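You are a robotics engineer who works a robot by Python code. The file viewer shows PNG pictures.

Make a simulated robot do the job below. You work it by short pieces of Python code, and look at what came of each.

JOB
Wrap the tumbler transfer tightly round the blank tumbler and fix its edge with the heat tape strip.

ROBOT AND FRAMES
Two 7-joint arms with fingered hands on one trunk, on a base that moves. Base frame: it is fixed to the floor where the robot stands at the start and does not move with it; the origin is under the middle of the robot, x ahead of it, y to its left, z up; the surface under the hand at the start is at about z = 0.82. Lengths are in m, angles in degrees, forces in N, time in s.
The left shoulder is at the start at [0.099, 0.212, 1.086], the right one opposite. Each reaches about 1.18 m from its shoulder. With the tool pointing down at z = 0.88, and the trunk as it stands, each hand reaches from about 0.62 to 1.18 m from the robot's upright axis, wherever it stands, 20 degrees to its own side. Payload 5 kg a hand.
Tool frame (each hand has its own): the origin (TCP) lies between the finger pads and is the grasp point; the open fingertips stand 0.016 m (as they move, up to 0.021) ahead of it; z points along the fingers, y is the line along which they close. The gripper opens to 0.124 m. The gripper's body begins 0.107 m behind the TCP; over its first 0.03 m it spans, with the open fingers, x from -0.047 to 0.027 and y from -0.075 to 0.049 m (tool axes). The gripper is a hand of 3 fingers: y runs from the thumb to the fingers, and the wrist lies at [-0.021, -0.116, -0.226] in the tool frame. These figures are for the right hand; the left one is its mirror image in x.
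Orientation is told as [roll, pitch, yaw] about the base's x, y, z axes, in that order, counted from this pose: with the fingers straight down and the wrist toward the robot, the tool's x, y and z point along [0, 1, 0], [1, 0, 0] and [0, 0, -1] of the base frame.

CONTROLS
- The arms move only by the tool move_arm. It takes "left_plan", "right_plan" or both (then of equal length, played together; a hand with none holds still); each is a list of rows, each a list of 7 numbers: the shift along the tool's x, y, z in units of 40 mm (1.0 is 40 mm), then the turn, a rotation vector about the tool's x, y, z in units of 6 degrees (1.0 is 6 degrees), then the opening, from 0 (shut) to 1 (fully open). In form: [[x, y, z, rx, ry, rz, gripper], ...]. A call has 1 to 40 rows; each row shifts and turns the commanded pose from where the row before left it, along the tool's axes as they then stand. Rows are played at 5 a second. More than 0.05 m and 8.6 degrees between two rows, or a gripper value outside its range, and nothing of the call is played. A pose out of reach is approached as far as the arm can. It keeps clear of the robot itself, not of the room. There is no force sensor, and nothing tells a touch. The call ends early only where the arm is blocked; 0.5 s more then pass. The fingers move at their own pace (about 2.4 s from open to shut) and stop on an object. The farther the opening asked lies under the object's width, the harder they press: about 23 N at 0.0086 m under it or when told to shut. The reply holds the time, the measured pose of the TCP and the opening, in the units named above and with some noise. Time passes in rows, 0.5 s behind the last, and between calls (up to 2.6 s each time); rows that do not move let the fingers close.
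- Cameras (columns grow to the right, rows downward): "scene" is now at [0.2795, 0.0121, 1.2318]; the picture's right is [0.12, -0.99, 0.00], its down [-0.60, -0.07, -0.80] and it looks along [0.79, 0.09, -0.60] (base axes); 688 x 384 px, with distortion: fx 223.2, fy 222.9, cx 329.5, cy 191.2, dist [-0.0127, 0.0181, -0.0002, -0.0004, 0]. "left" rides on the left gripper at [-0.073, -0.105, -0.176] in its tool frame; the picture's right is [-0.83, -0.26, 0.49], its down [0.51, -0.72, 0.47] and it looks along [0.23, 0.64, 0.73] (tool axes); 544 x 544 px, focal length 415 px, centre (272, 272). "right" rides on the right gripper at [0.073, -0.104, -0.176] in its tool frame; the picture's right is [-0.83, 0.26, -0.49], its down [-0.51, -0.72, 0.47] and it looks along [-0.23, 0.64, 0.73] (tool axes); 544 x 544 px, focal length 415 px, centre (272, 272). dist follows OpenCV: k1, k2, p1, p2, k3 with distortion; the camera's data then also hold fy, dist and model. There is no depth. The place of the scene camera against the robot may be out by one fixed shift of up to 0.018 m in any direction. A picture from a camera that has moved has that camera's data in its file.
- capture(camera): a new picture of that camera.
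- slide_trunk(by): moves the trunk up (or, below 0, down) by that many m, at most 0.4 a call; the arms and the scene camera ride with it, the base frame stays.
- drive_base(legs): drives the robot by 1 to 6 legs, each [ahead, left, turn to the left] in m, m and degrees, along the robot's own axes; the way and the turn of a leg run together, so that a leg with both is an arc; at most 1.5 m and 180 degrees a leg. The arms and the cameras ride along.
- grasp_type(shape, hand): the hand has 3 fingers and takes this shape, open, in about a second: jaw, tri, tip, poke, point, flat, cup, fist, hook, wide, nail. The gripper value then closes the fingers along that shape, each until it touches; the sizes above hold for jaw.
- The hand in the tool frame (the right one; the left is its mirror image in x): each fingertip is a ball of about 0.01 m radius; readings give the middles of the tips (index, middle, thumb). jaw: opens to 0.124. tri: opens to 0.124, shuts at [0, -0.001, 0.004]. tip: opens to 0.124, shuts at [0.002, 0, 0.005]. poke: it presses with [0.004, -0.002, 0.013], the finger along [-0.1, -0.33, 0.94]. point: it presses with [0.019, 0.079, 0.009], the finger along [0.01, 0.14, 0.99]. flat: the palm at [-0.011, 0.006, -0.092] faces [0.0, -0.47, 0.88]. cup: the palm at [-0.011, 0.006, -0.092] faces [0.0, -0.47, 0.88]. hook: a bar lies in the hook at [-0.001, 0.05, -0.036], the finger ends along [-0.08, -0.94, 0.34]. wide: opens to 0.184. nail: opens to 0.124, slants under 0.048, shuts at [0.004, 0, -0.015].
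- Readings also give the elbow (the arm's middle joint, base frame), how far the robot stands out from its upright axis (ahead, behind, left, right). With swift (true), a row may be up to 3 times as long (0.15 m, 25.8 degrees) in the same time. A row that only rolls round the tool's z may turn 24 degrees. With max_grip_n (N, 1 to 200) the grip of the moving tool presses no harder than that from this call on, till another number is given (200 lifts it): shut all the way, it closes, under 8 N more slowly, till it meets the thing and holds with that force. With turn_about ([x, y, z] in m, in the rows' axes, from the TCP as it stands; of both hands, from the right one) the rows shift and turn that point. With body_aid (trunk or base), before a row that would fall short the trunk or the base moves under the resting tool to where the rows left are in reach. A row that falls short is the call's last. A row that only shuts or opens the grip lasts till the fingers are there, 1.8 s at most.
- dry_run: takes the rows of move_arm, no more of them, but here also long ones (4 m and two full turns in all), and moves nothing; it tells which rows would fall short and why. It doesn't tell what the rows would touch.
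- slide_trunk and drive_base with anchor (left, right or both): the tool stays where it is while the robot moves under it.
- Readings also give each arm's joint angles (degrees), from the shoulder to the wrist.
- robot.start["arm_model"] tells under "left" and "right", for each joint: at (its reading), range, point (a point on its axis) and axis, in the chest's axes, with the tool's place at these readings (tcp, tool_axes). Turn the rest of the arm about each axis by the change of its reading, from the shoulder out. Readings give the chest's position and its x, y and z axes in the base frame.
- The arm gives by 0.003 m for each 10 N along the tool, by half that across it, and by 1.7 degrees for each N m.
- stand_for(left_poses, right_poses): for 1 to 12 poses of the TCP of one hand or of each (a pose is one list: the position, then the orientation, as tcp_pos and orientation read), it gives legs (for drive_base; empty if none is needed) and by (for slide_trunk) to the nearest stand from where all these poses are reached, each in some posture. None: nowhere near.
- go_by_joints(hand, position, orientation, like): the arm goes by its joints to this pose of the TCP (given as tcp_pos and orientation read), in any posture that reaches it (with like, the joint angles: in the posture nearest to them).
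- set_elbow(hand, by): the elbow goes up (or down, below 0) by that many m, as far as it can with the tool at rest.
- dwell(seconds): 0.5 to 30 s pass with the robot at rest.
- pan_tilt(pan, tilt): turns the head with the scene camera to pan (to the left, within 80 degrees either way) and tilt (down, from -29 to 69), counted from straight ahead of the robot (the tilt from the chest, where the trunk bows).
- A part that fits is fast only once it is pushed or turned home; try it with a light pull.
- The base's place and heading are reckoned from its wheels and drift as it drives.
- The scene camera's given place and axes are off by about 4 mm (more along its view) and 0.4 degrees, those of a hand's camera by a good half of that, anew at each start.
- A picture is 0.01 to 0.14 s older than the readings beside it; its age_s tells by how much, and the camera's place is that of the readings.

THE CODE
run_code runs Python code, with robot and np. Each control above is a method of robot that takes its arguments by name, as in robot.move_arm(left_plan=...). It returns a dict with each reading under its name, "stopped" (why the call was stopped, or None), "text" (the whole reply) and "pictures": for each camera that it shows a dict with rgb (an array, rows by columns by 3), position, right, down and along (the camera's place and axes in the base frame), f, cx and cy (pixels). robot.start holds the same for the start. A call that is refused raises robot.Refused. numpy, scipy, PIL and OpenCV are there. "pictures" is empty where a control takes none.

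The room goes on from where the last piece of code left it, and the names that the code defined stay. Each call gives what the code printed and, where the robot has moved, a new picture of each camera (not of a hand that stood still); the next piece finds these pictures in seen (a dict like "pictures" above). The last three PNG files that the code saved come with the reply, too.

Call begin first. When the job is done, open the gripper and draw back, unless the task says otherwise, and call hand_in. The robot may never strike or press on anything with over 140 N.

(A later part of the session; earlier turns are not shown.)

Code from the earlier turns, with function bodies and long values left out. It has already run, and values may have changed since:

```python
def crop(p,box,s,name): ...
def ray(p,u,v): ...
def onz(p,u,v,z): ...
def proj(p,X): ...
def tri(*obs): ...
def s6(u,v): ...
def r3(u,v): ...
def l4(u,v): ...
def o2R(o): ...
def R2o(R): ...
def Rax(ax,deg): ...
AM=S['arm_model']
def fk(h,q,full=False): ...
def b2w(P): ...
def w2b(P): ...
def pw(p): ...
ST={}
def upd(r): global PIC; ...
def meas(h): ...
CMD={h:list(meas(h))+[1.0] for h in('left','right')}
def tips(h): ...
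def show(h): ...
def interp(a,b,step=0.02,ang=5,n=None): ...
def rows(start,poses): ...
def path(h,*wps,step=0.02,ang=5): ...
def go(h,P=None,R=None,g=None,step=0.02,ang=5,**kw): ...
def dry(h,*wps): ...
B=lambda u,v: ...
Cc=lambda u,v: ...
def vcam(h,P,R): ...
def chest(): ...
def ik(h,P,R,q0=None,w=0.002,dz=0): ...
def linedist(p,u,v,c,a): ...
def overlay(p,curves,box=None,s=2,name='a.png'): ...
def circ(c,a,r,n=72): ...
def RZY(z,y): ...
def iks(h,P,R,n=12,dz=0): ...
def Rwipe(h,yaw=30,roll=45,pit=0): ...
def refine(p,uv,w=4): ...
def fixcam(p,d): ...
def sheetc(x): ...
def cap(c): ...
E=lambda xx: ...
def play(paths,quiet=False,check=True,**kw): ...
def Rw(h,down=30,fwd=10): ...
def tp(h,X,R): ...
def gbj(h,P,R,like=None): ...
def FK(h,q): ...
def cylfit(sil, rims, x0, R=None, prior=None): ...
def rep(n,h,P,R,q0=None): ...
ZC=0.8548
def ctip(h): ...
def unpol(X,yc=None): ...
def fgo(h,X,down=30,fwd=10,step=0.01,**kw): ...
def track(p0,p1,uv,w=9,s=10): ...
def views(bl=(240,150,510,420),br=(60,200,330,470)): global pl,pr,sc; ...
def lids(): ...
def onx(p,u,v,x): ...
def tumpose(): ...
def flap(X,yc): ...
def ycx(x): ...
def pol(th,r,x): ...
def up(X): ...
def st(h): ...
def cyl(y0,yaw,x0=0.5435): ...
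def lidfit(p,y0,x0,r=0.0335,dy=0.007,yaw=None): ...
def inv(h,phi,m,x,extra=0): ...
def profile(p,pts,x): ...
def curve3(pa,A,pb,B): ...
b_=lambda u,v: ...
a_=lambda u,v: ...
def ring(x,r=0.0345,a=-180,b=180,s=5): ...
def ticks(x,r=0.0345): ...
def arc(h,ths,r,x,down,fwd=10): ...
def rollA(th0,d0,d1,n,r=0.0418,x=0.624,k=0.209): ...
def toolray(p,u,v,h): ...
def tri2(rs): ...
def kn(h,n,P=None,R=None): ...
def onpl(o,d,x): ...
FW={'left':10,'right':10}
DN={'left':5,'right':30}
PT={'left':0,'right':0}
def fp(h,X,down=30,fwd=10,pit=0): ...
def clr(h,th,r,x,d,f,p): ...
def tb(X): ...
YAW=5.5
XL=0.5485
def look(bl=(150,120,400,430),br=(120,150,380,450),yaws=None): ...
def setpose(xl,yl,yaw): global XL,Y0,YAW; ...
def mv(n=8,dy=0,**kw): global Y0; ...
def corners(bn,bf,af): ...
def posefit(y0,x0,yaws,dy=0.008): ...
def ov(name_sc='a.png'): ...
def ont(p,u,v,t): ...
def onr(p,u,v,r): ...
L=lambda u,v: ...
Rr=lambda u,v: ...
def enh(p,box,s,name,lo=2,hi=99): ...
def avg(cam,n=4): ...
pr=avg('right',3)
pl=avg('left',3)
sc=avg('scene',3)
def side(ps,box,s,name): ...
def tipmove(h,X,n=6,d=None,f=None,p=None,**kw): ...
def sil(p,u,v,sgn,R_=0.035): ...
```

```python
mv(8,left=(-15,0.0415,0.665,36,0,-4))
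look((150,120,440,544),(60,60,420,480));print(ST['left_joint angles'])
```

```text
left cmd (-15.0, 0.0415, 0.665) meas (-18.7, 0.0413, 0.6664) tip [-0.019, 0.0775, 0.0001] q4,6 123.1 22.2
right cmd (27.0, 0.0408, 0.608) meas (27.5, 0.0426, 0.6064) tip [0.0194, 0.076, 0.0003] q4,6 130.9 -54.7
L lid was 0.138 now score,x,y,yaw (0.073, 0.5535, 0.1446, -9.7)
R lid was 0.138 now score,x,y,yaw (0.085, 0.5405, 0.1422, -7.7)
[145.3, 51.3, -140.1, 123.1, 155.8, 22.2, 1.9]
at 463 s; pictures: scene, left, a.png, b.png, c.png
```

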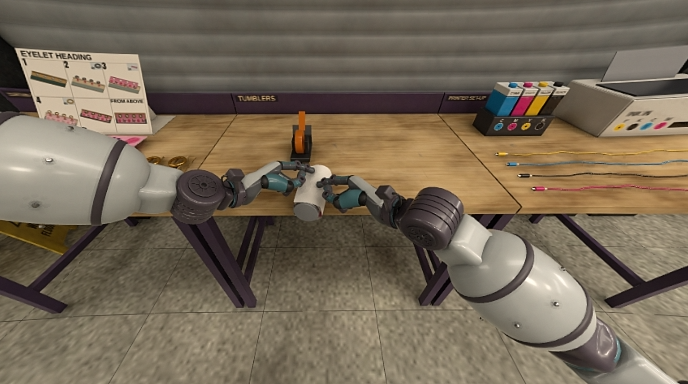

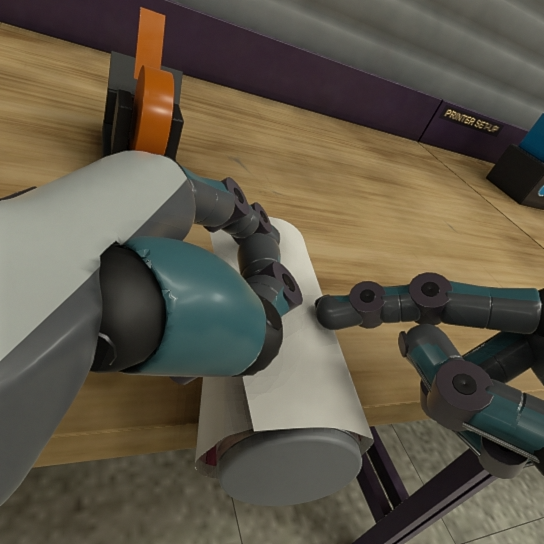

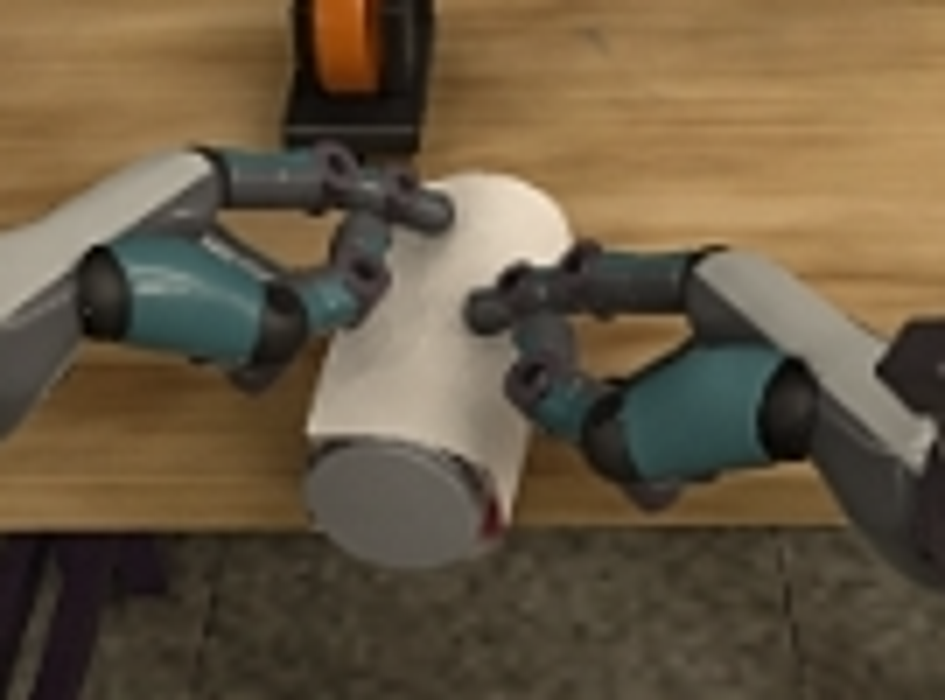

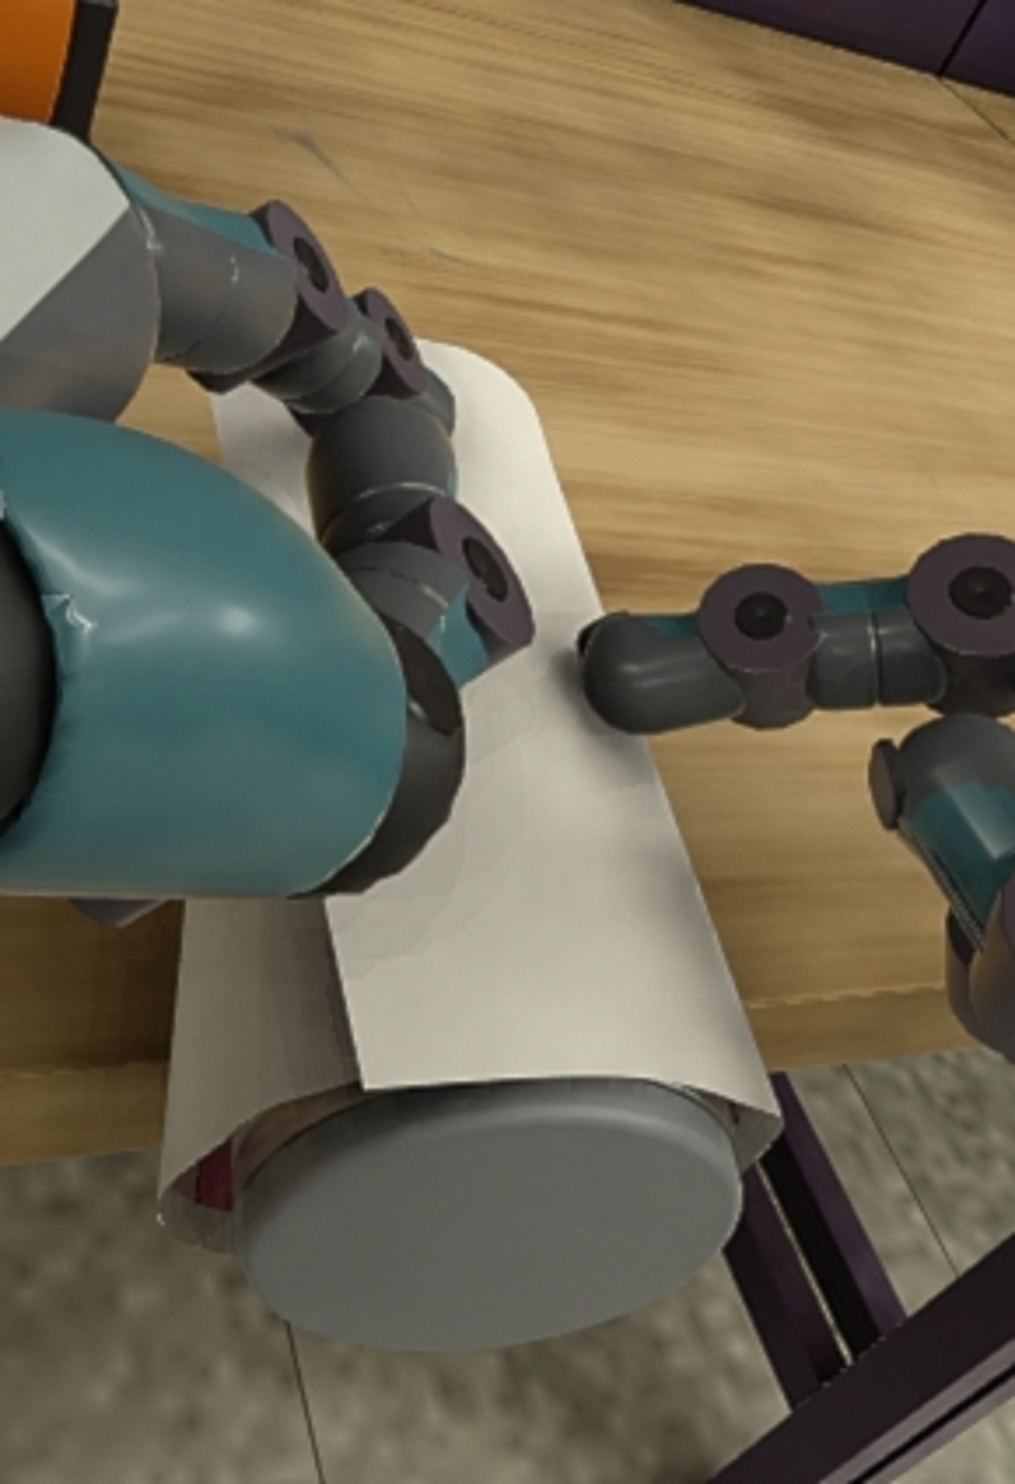

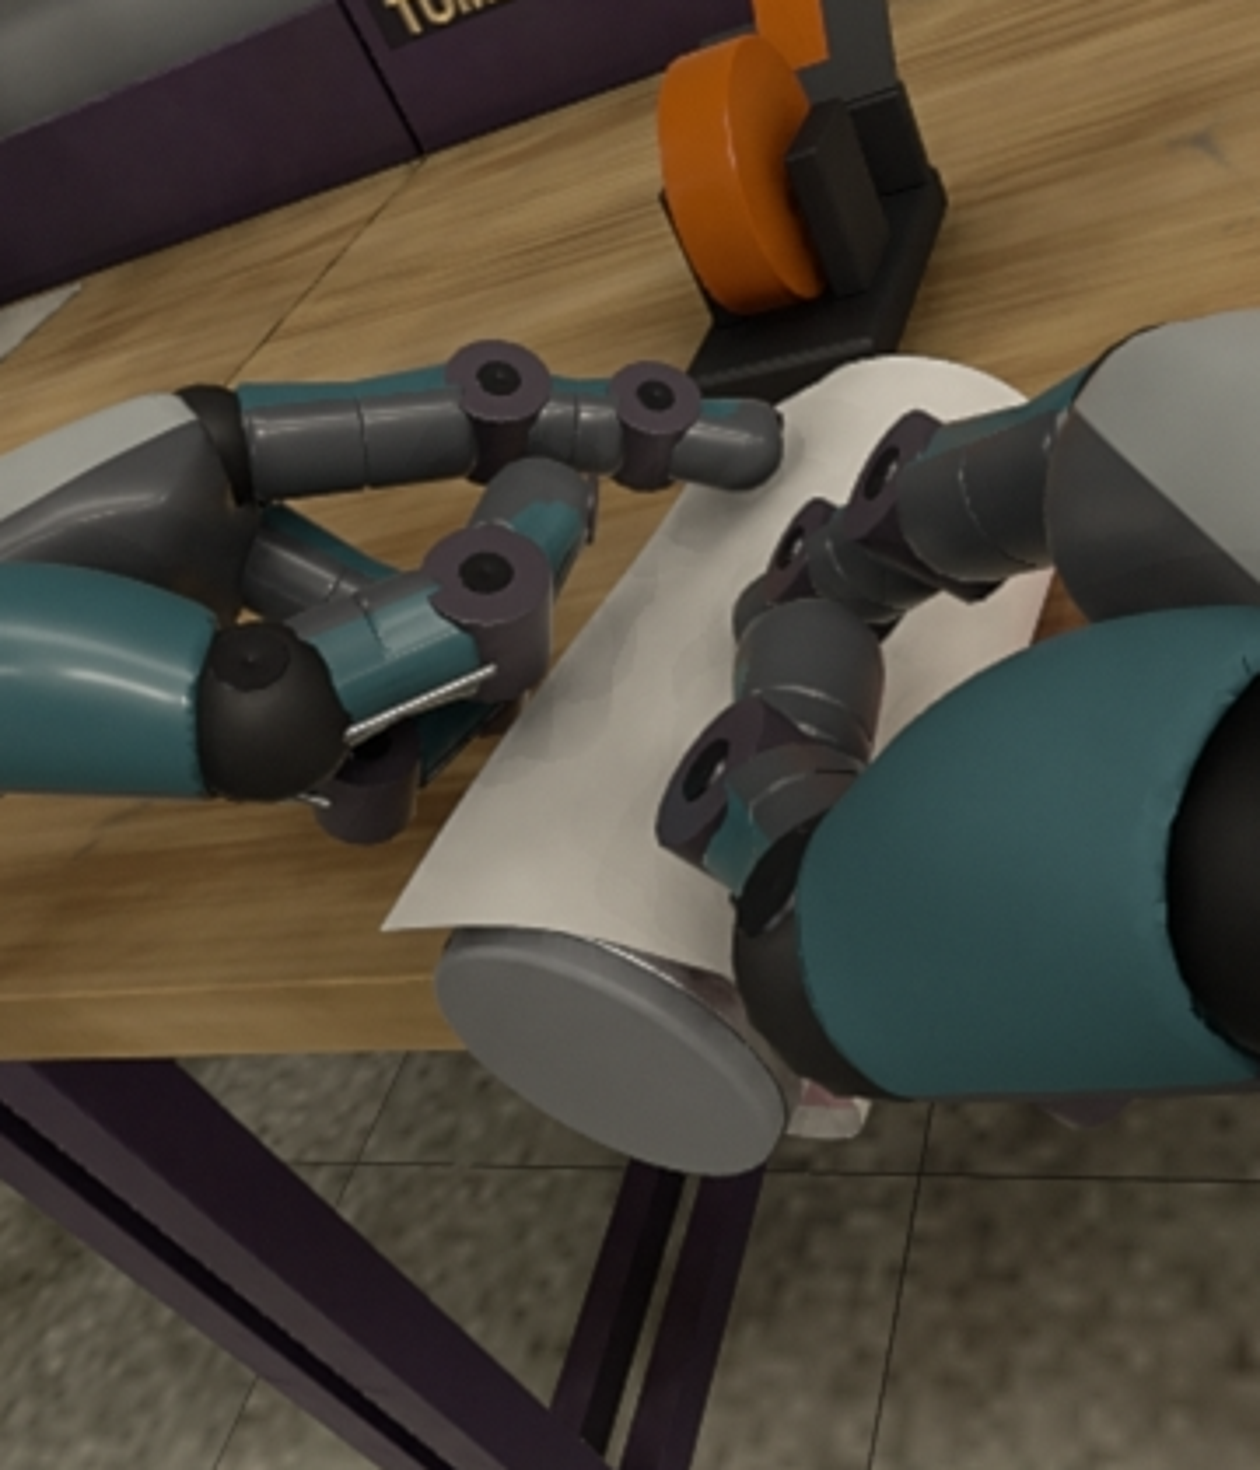

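```python
o=posefit(0.143,0.540,np.arange(-15,-6,1.))
for u,v in [(535,410),(600,600),(660,780)]: print('L right',sil(pl,150+u/3.5,120+v/3.5,-1))
for u,v in [(572,240),(530,440)]: print('S right',sil(sc,250+u/7,140+v/7,-1))
print(lidfit(sc,0.143,0.540,dy=0.008,yaw=-11))
print(tips('left')[0],tips('right')[0])
setpose(0.540,0.143,-11);ov()
```

```text
L (0.123, 0.5415, 0.1446, np.float64(-11.0)) R (0.154, 0.537, 0.1418, np.float64(-11.0))
L right (np.float64(0.702), np.float64(0.111))
L right (np.float64(0.643), np.float64(0.1208))
L right (np.float64(0.601), np.float64(0.1281))
S right (np.float64(0.7), np.float64(0.1109))
S right (np.float64(0.576), np.float64(0.1293))
(0.5405, 0.1442, 0.088)
[0.6664 0.1351 0.8939] [0.6064 0.1102 0.8925]
at 463 s; pictures: a.png, b.png, c.png
```

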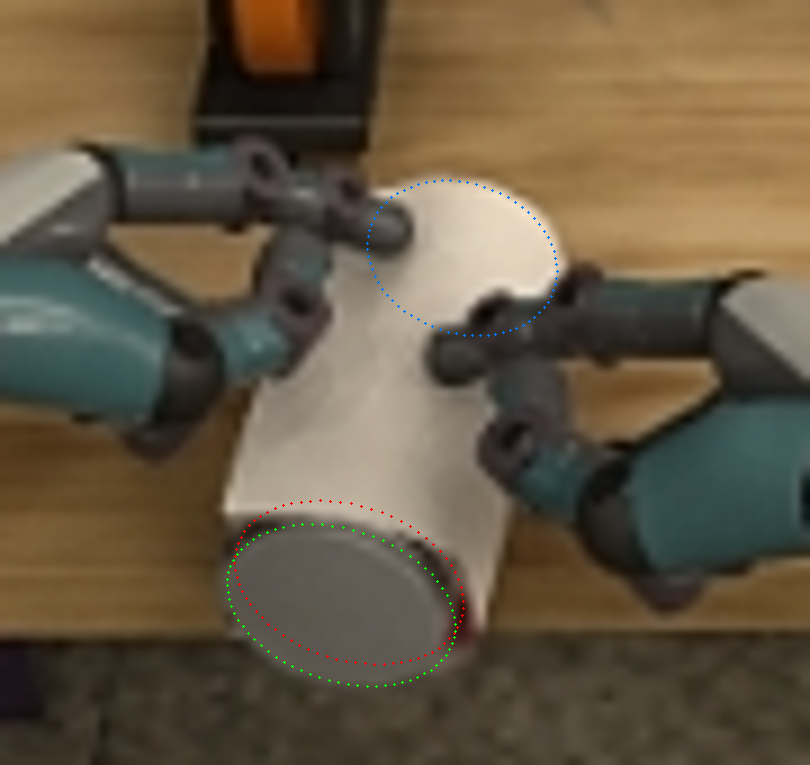

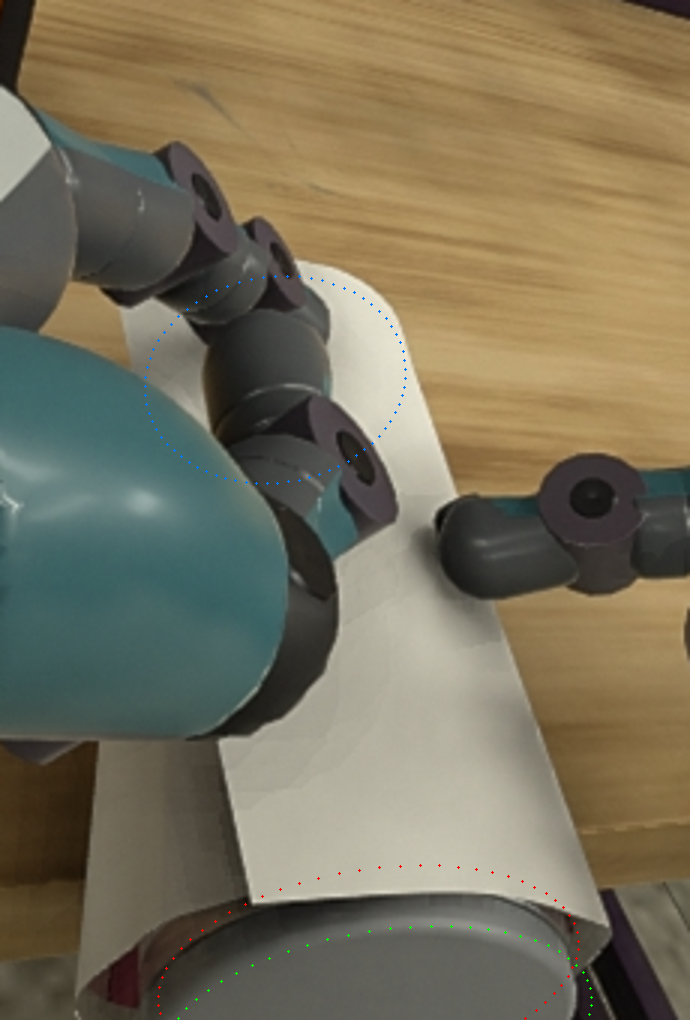

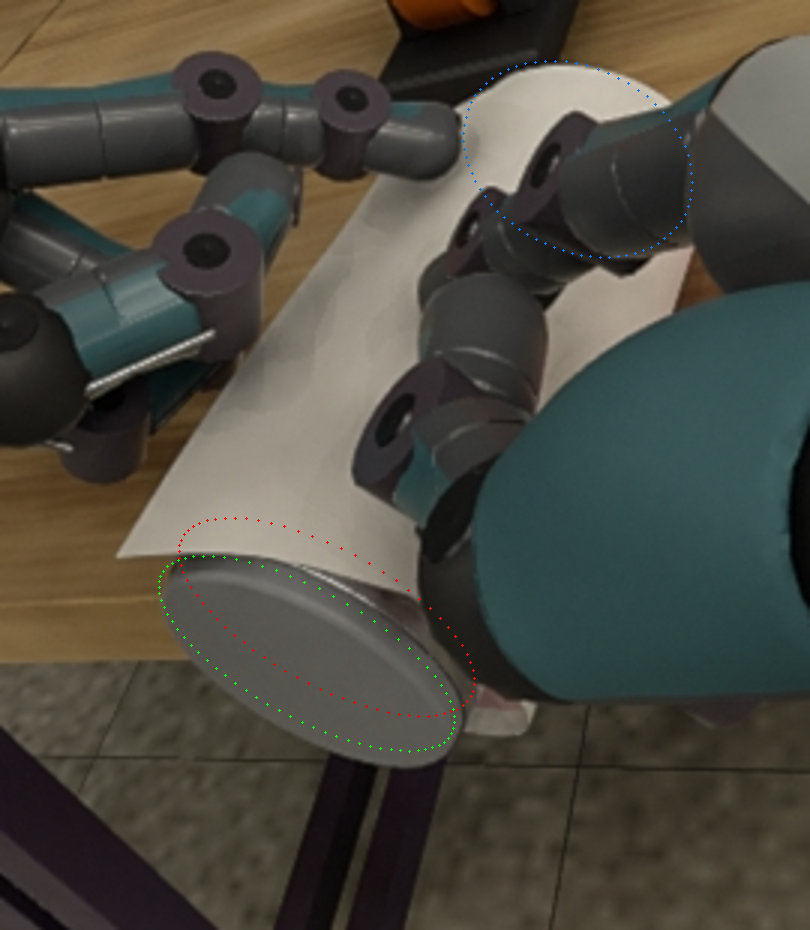

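```python
setpose(0.540,0.142,-10)
st('left');st('right')
mv(8,left=(-20,0.0412,0.688,34,0,-4),right=(29,0.0408,0.612))
look((150,120,440,544),(60,60,420,480));print(ST['left_joint angles'])
```

```text
left cmd (-17.7, 0.0421, 0.665) meas (-21.4, 0.042, 0.6664) tip [-0.019, 0.0775, 0.0001] q4,6 123.1 22.2
right cmd (27.4, 0.0409, 0.608) meas (28.0, 0.0427, 0.6064) tip [0.0194, 0.076, 0.0003] q4,6 130.9 -54.7
left cmd (-20.0, 0.0412, 0.688) meas (-22.4, 0.0397, 0.6895) tip [-0.0183, 0.0781, 0.0008] q4,6 119.3 19.6
right cmd (29.0, 0.0408, 0.612) meas (30.2, 0.0407, 0.6106) tip [0.018, 0.0773, 0.0001] q4,6 130.4 -54.4
L lid was 0.142 now score,x,y,yaw (0.095, 0.538, 0.1442, -8)
R lid was 0.142 now score,x,y,yaw (0.125, 0.5425, 0.1422, -12)
[141.0, 51.7, -135.5, 119.3, 153.0, 19.6, 4.6]
at 465 s; pictures: scene, left, a.png, b.png, c.png
```

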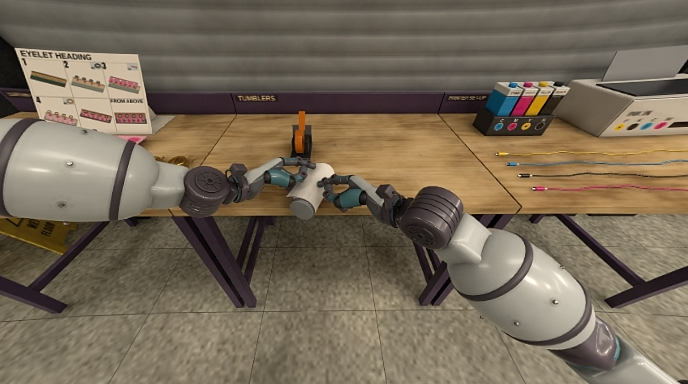

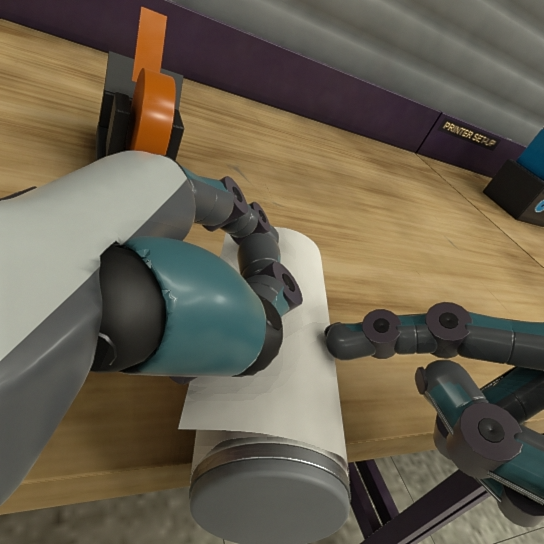

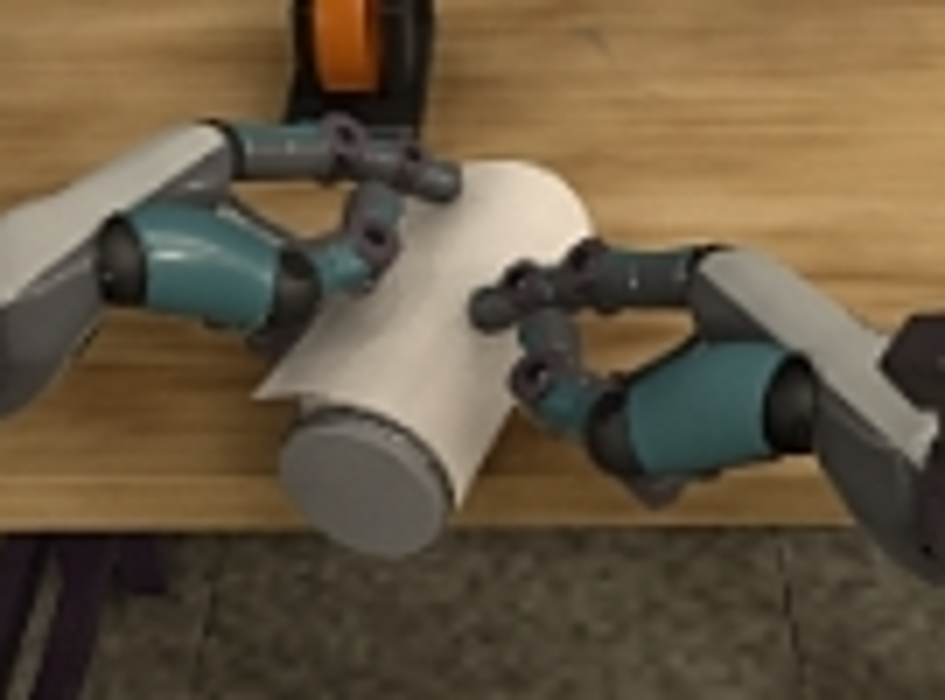

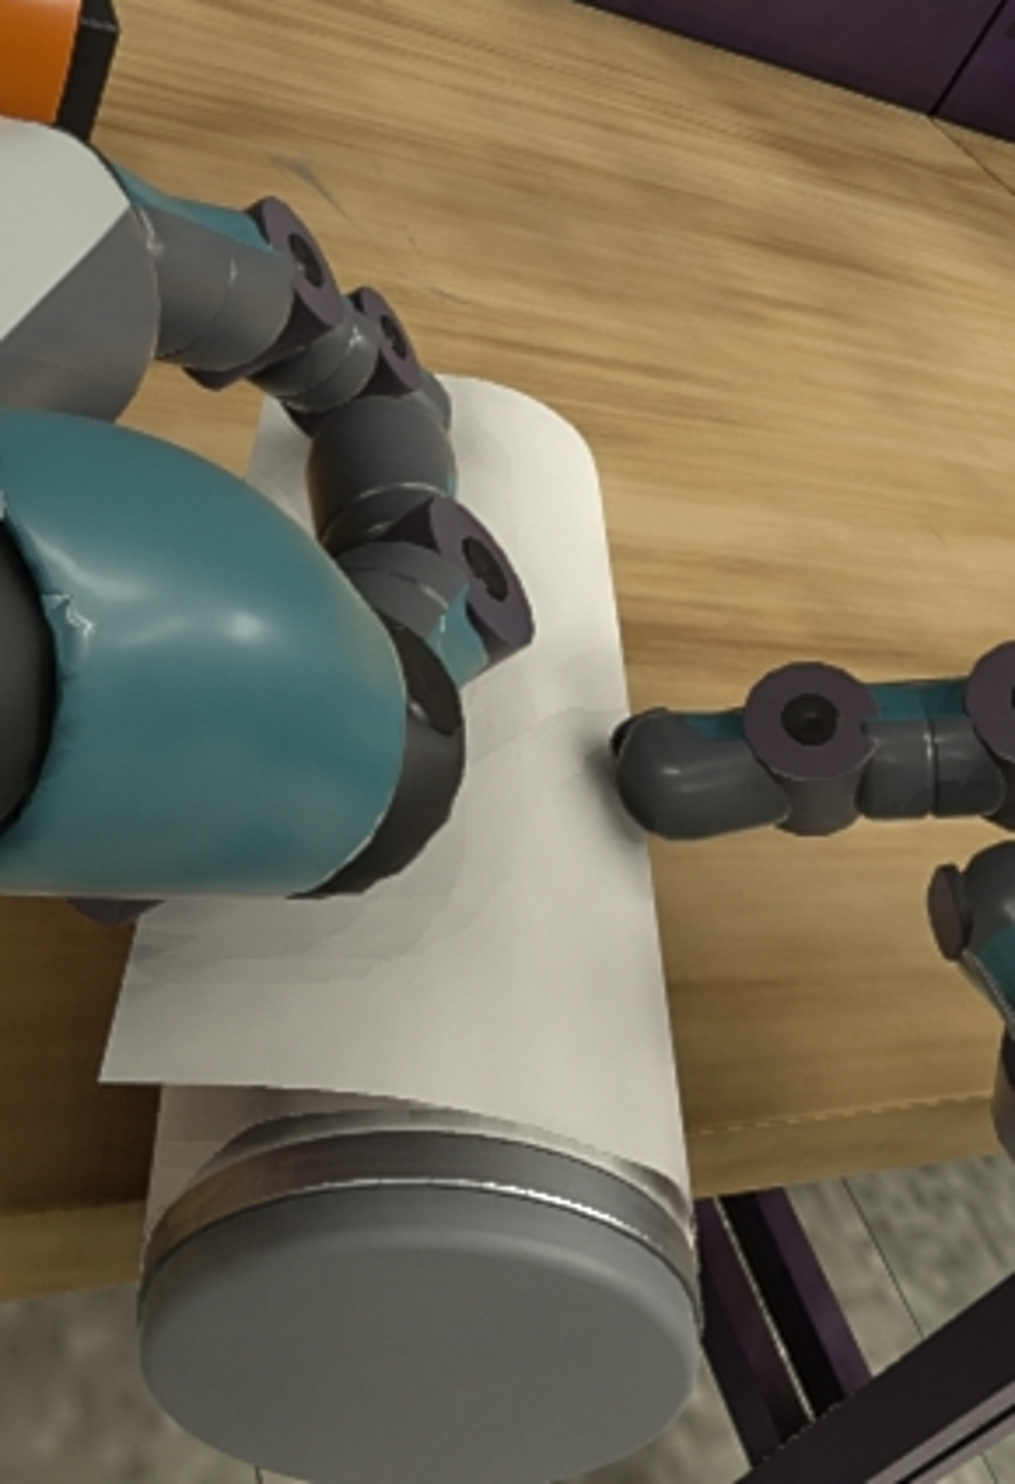

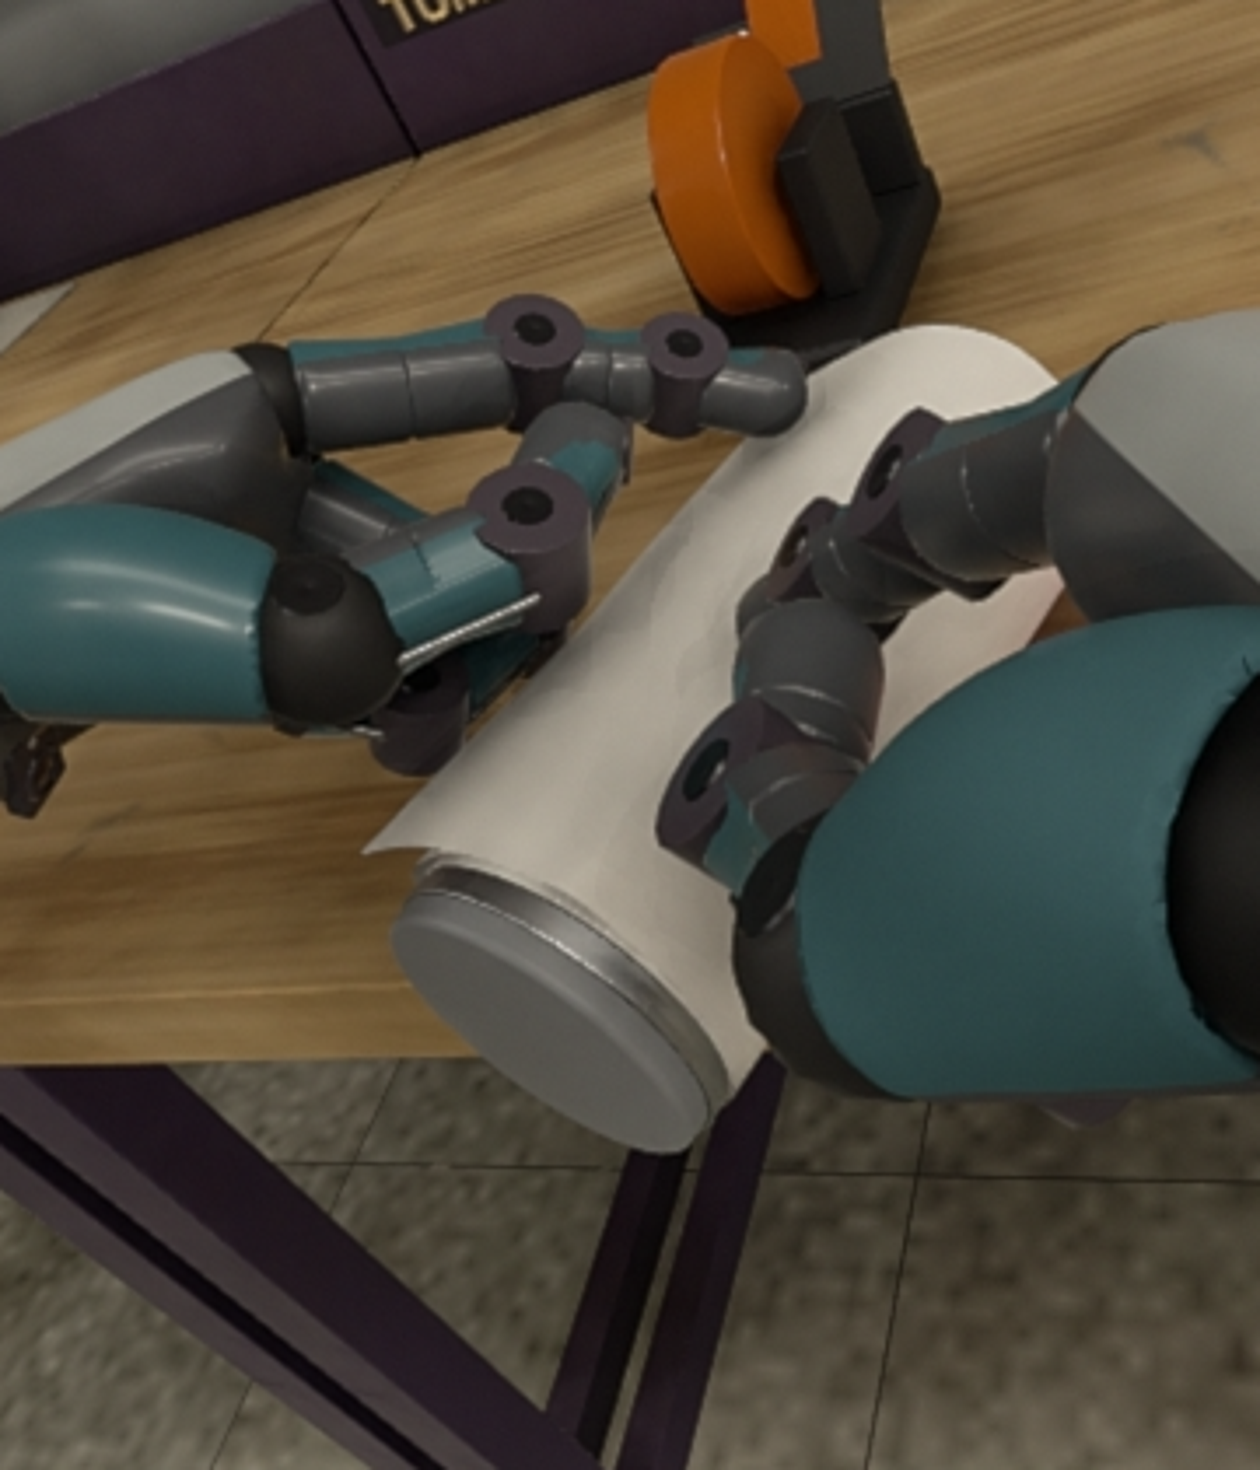

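```python
sc=avg('scene',3);pr=avg('right',3);pl=avg('left',3)
o=posefit(0.152,0.545,np.arange(-22,-12,1.))
print([lidfit(sc,0.152,0.545,dy=0.008,yaw=y) for y in (-15,-17,-19)])
print(tips('left')[0],tips('right')[0])
setpose(0.545,0.152,-17)
C=cyl(ycx(XL),YAW,XL);overlay(sc,C,(265,145,355,230),9,'a.png');overlay(pl,C,(160,200,380,544),3,'b.png');overlay(pr,C,(140,130,400,410),3,'c.png')
```

```text
L (0.119, 0.5495, 0.156, np.float64(-19.0)) R (0.133, 0.546, 0.1528, np.float64(-16.0))
[(0.549, 0.1572, 0.075), (0.549, 0.1576, 0.079), (0.549, 0.1576, 0.081)]
[0.6895 0.1308 0.8916] [0.6106 0.1091 0.89  ]
at 465 s; pictures: a.png, b.png, c.png
```

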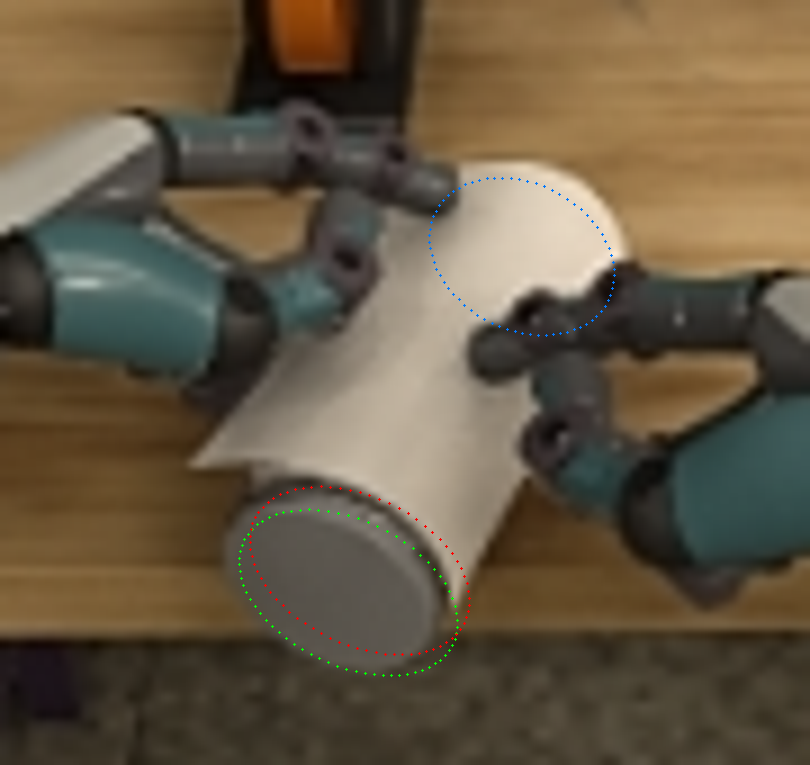

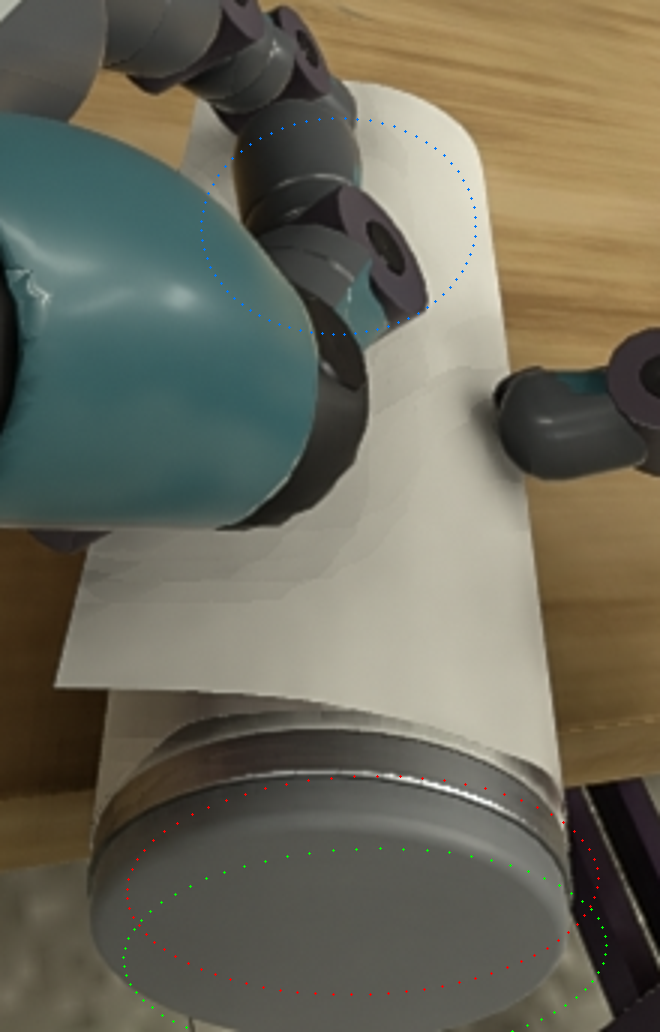

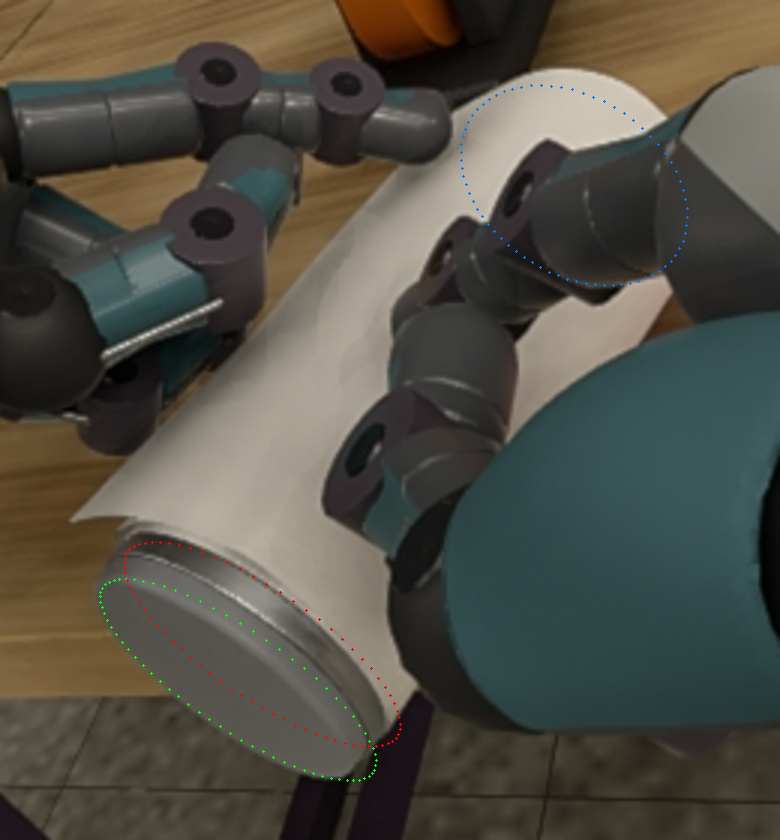

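```python
TP=np.array([0.549,0.156,-19.])   # lid x,y,yaw
def frame(tp=None):
    tp=TP if tp is None else tp
    a=np.array([np.cos(np.radians(tp[2])),np.sin(np.radians(tp[2])),0]);return np.array([tp[0],tp[1],ZC]),a,np.cross(a,[0,0,1.])
def P3(th,r,t,tp=None):
    c,a,s=frame(tp);return c+a*t+r*(np.sin(np.radians(th))*s+np.cos(np.radians(th))*np.array([0,0,1.]))
def U3(X,tp=None):
    c,a,s=frame(tp);d=X-c;t=d@a;w=d-t*a;return np.array([np.degrees(np.arctan2(w@s,w[2])),np.linalg.norm(w),t])
def f3(X): u=U3(X);return '(%.1f, %.4f, %.4f)'%tuple(u)
def sp(x,y,yaw):
    global TP
    TP=np.array([x,y,yaw],float);setpose(x,y,yaw)
def s3():
    for h in ('left','right'): print(h,'cmd',f3(ctip(h)),'meas',f3(tips(h)[0]),'ori',DN[h],FW[h],PT[h],'q',ST[h+'_joint angles'])
def m3(n=8,tp=None,**kw):
    tp0=TP.copy();tp1=tp0 if tp is None else np.array(tp,float);ps={};new={}
    for h,v in kw.items():
        a=np.r_[U3(ctip(h)),DN[h],FW[h],PT[h]];v=list(v)+[None]*(6-len(v))
        b=np.array([a[i] if v[i] is None else v[i] for i in range(6)],float);ps[h]=[]
        for s in np.linspace(0,1,n+1)[1:]:
            c=a+(b-a)*s;ps[h].append(fp(h,P3(*c[:3],tp0+(tp1-tp0)*s),*c[3:]))
        new[h]=b[3:]
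    play(ps,quiet=True);sp(*tp1)
    for h,b in new.items(): DN[h],FW[h],PT[h]=[float(x) for x in b]
def rolled(dth):
    c,a,s=frame();c=c+s*0.0345*np.radians(1.265*dth);return [c[0],c[1],TP[2]]
sp(0.549,0.156,-19);s3()
Bn=tri((pl,160+55/3,200+686/3),(pr,140+70/3,130+521/3),(sc,265+188/9,145+465/9));print(Bn,tb(Bn[0]))
for u,v in [(100,550),(180,175),(198,100)]: print([tb(onr(pl,160+u/3,200+v/3,r)) for r in (0.05,)])
```

```text
left cmd (-28.1, 0.0439, 0.1399) meas (-30.8, 0.0428, 0.1411) ori 34.0 0.0 -4.0 q [141.0, 51.7, -135.5, 119.3, 153.0, 19.6, 4.6]
right cmd (33.3, 0.0427, 0.0747) meas (34.7, 0.0428, 0.0735) ori 36.0 2.0 0.0 q [57.7, 40.7, -35.7, 130.4, 40.2, -54.4, 79.1]
(array([0.5782, 0.1979, 0.8762]), [0.0015, 0.0014, 0.0012]) th -66.4 r 0.0536 t 0.0140 | flat(B) -84.6 flat(A) -48.2
['th -66.6 r 0.0500 t 0.0396 | flat(B) -80.4 flat(A) -52.9']
['th -64.7 r 0.0500 t 0.1353 | flat(B) -78.4 flat(A) -50.9']
['th -63.2 r 0.0500 t 0.1640 | flat(B) -77.0 flat(A) -49.5']
at 465 s; pictures: none, as the robot has not moved
```

```python
tp0=TP.copy();tp1=np.array(rolled(16))
Lk=[(-28,0.0430,0.140),(-25,0.0425,0.140),(-22,0.0422,0.140),(-19,0.042,0.140),(-16,0.0416,0.140),(-13,0.0412,0.140),(-12,0.0412,0.140),(-12,0.0412,0.140)]
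Rk=[(34,0.0427,0.074),(35,0.0465,0.073),(24,0.048,0.071),(12,0.048,0.069),(4,0.0455,0.068),(3,0.042,0.068),(3,0.0408,0.068),(3,0.0408,0.068)]
S=[(l[0]+28)/16 for l in Lk]
ps={'left':[fp('left',P3(*l,tp0+(tp1-tp0)*s),34,0,-4) for l,s in zip(Lk,S)],'right':[fp('right',P3(*r,tp0+(tp1-tp0)*s),36,2,0) for r,s in zip(Rk,S)]}
play(ps,quiet=True);sp(*tp1)
def look3(bl=(150,120,440,544),br=(60,60,420,480),yw=(-2,0,2),fit=True):
    views(bl,br);s3()
    if fit:
        for h,p,dx in (('L',pl,0.002),('R',pr,-0.001),('S',sc,0)):
            b=max([(lambda f:(f[2],f[0],f[1],float(TP[2]+w)))(lidfit(p,TP[1],TP[0]+dx,dy=0.007,yaw=TP[2]+w)) for w in yw]);print(h,'was',TP.round(4),'now',b)
look3()
```

```text
left cmd (-12.0, 0.0412, 0.1400) meas (-17.8, 0.0435, 0.1417) ori 34.0 0.0 -4.0 q [141.1, 49.1, -135.9, 120.7, 154.6, 23.3, 4.2]
right cmd (3.0, 0.0408, 0.0680) meas (5.1, 0.0422, 0.0686) ori 36.0 2.0 0.0 q [58.6, 39.7, -36.6, 130.9, 38.7, -55.5, 80.4]
L was [  0.545    0.1445 -19.    ] now (0.093, 0.5465, 0.1515, -21.0)
R was [  0.545    0.1445 -19.    ] now (0.137, 0.542, 0.1435, -19.0)
S was [  0.545    0.1445 -19.    ] now (0.076, 0.5465, 0.1515, -21.0)
at 467 s; pictures: scene, right, left, a.png, b.png, c.png
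```

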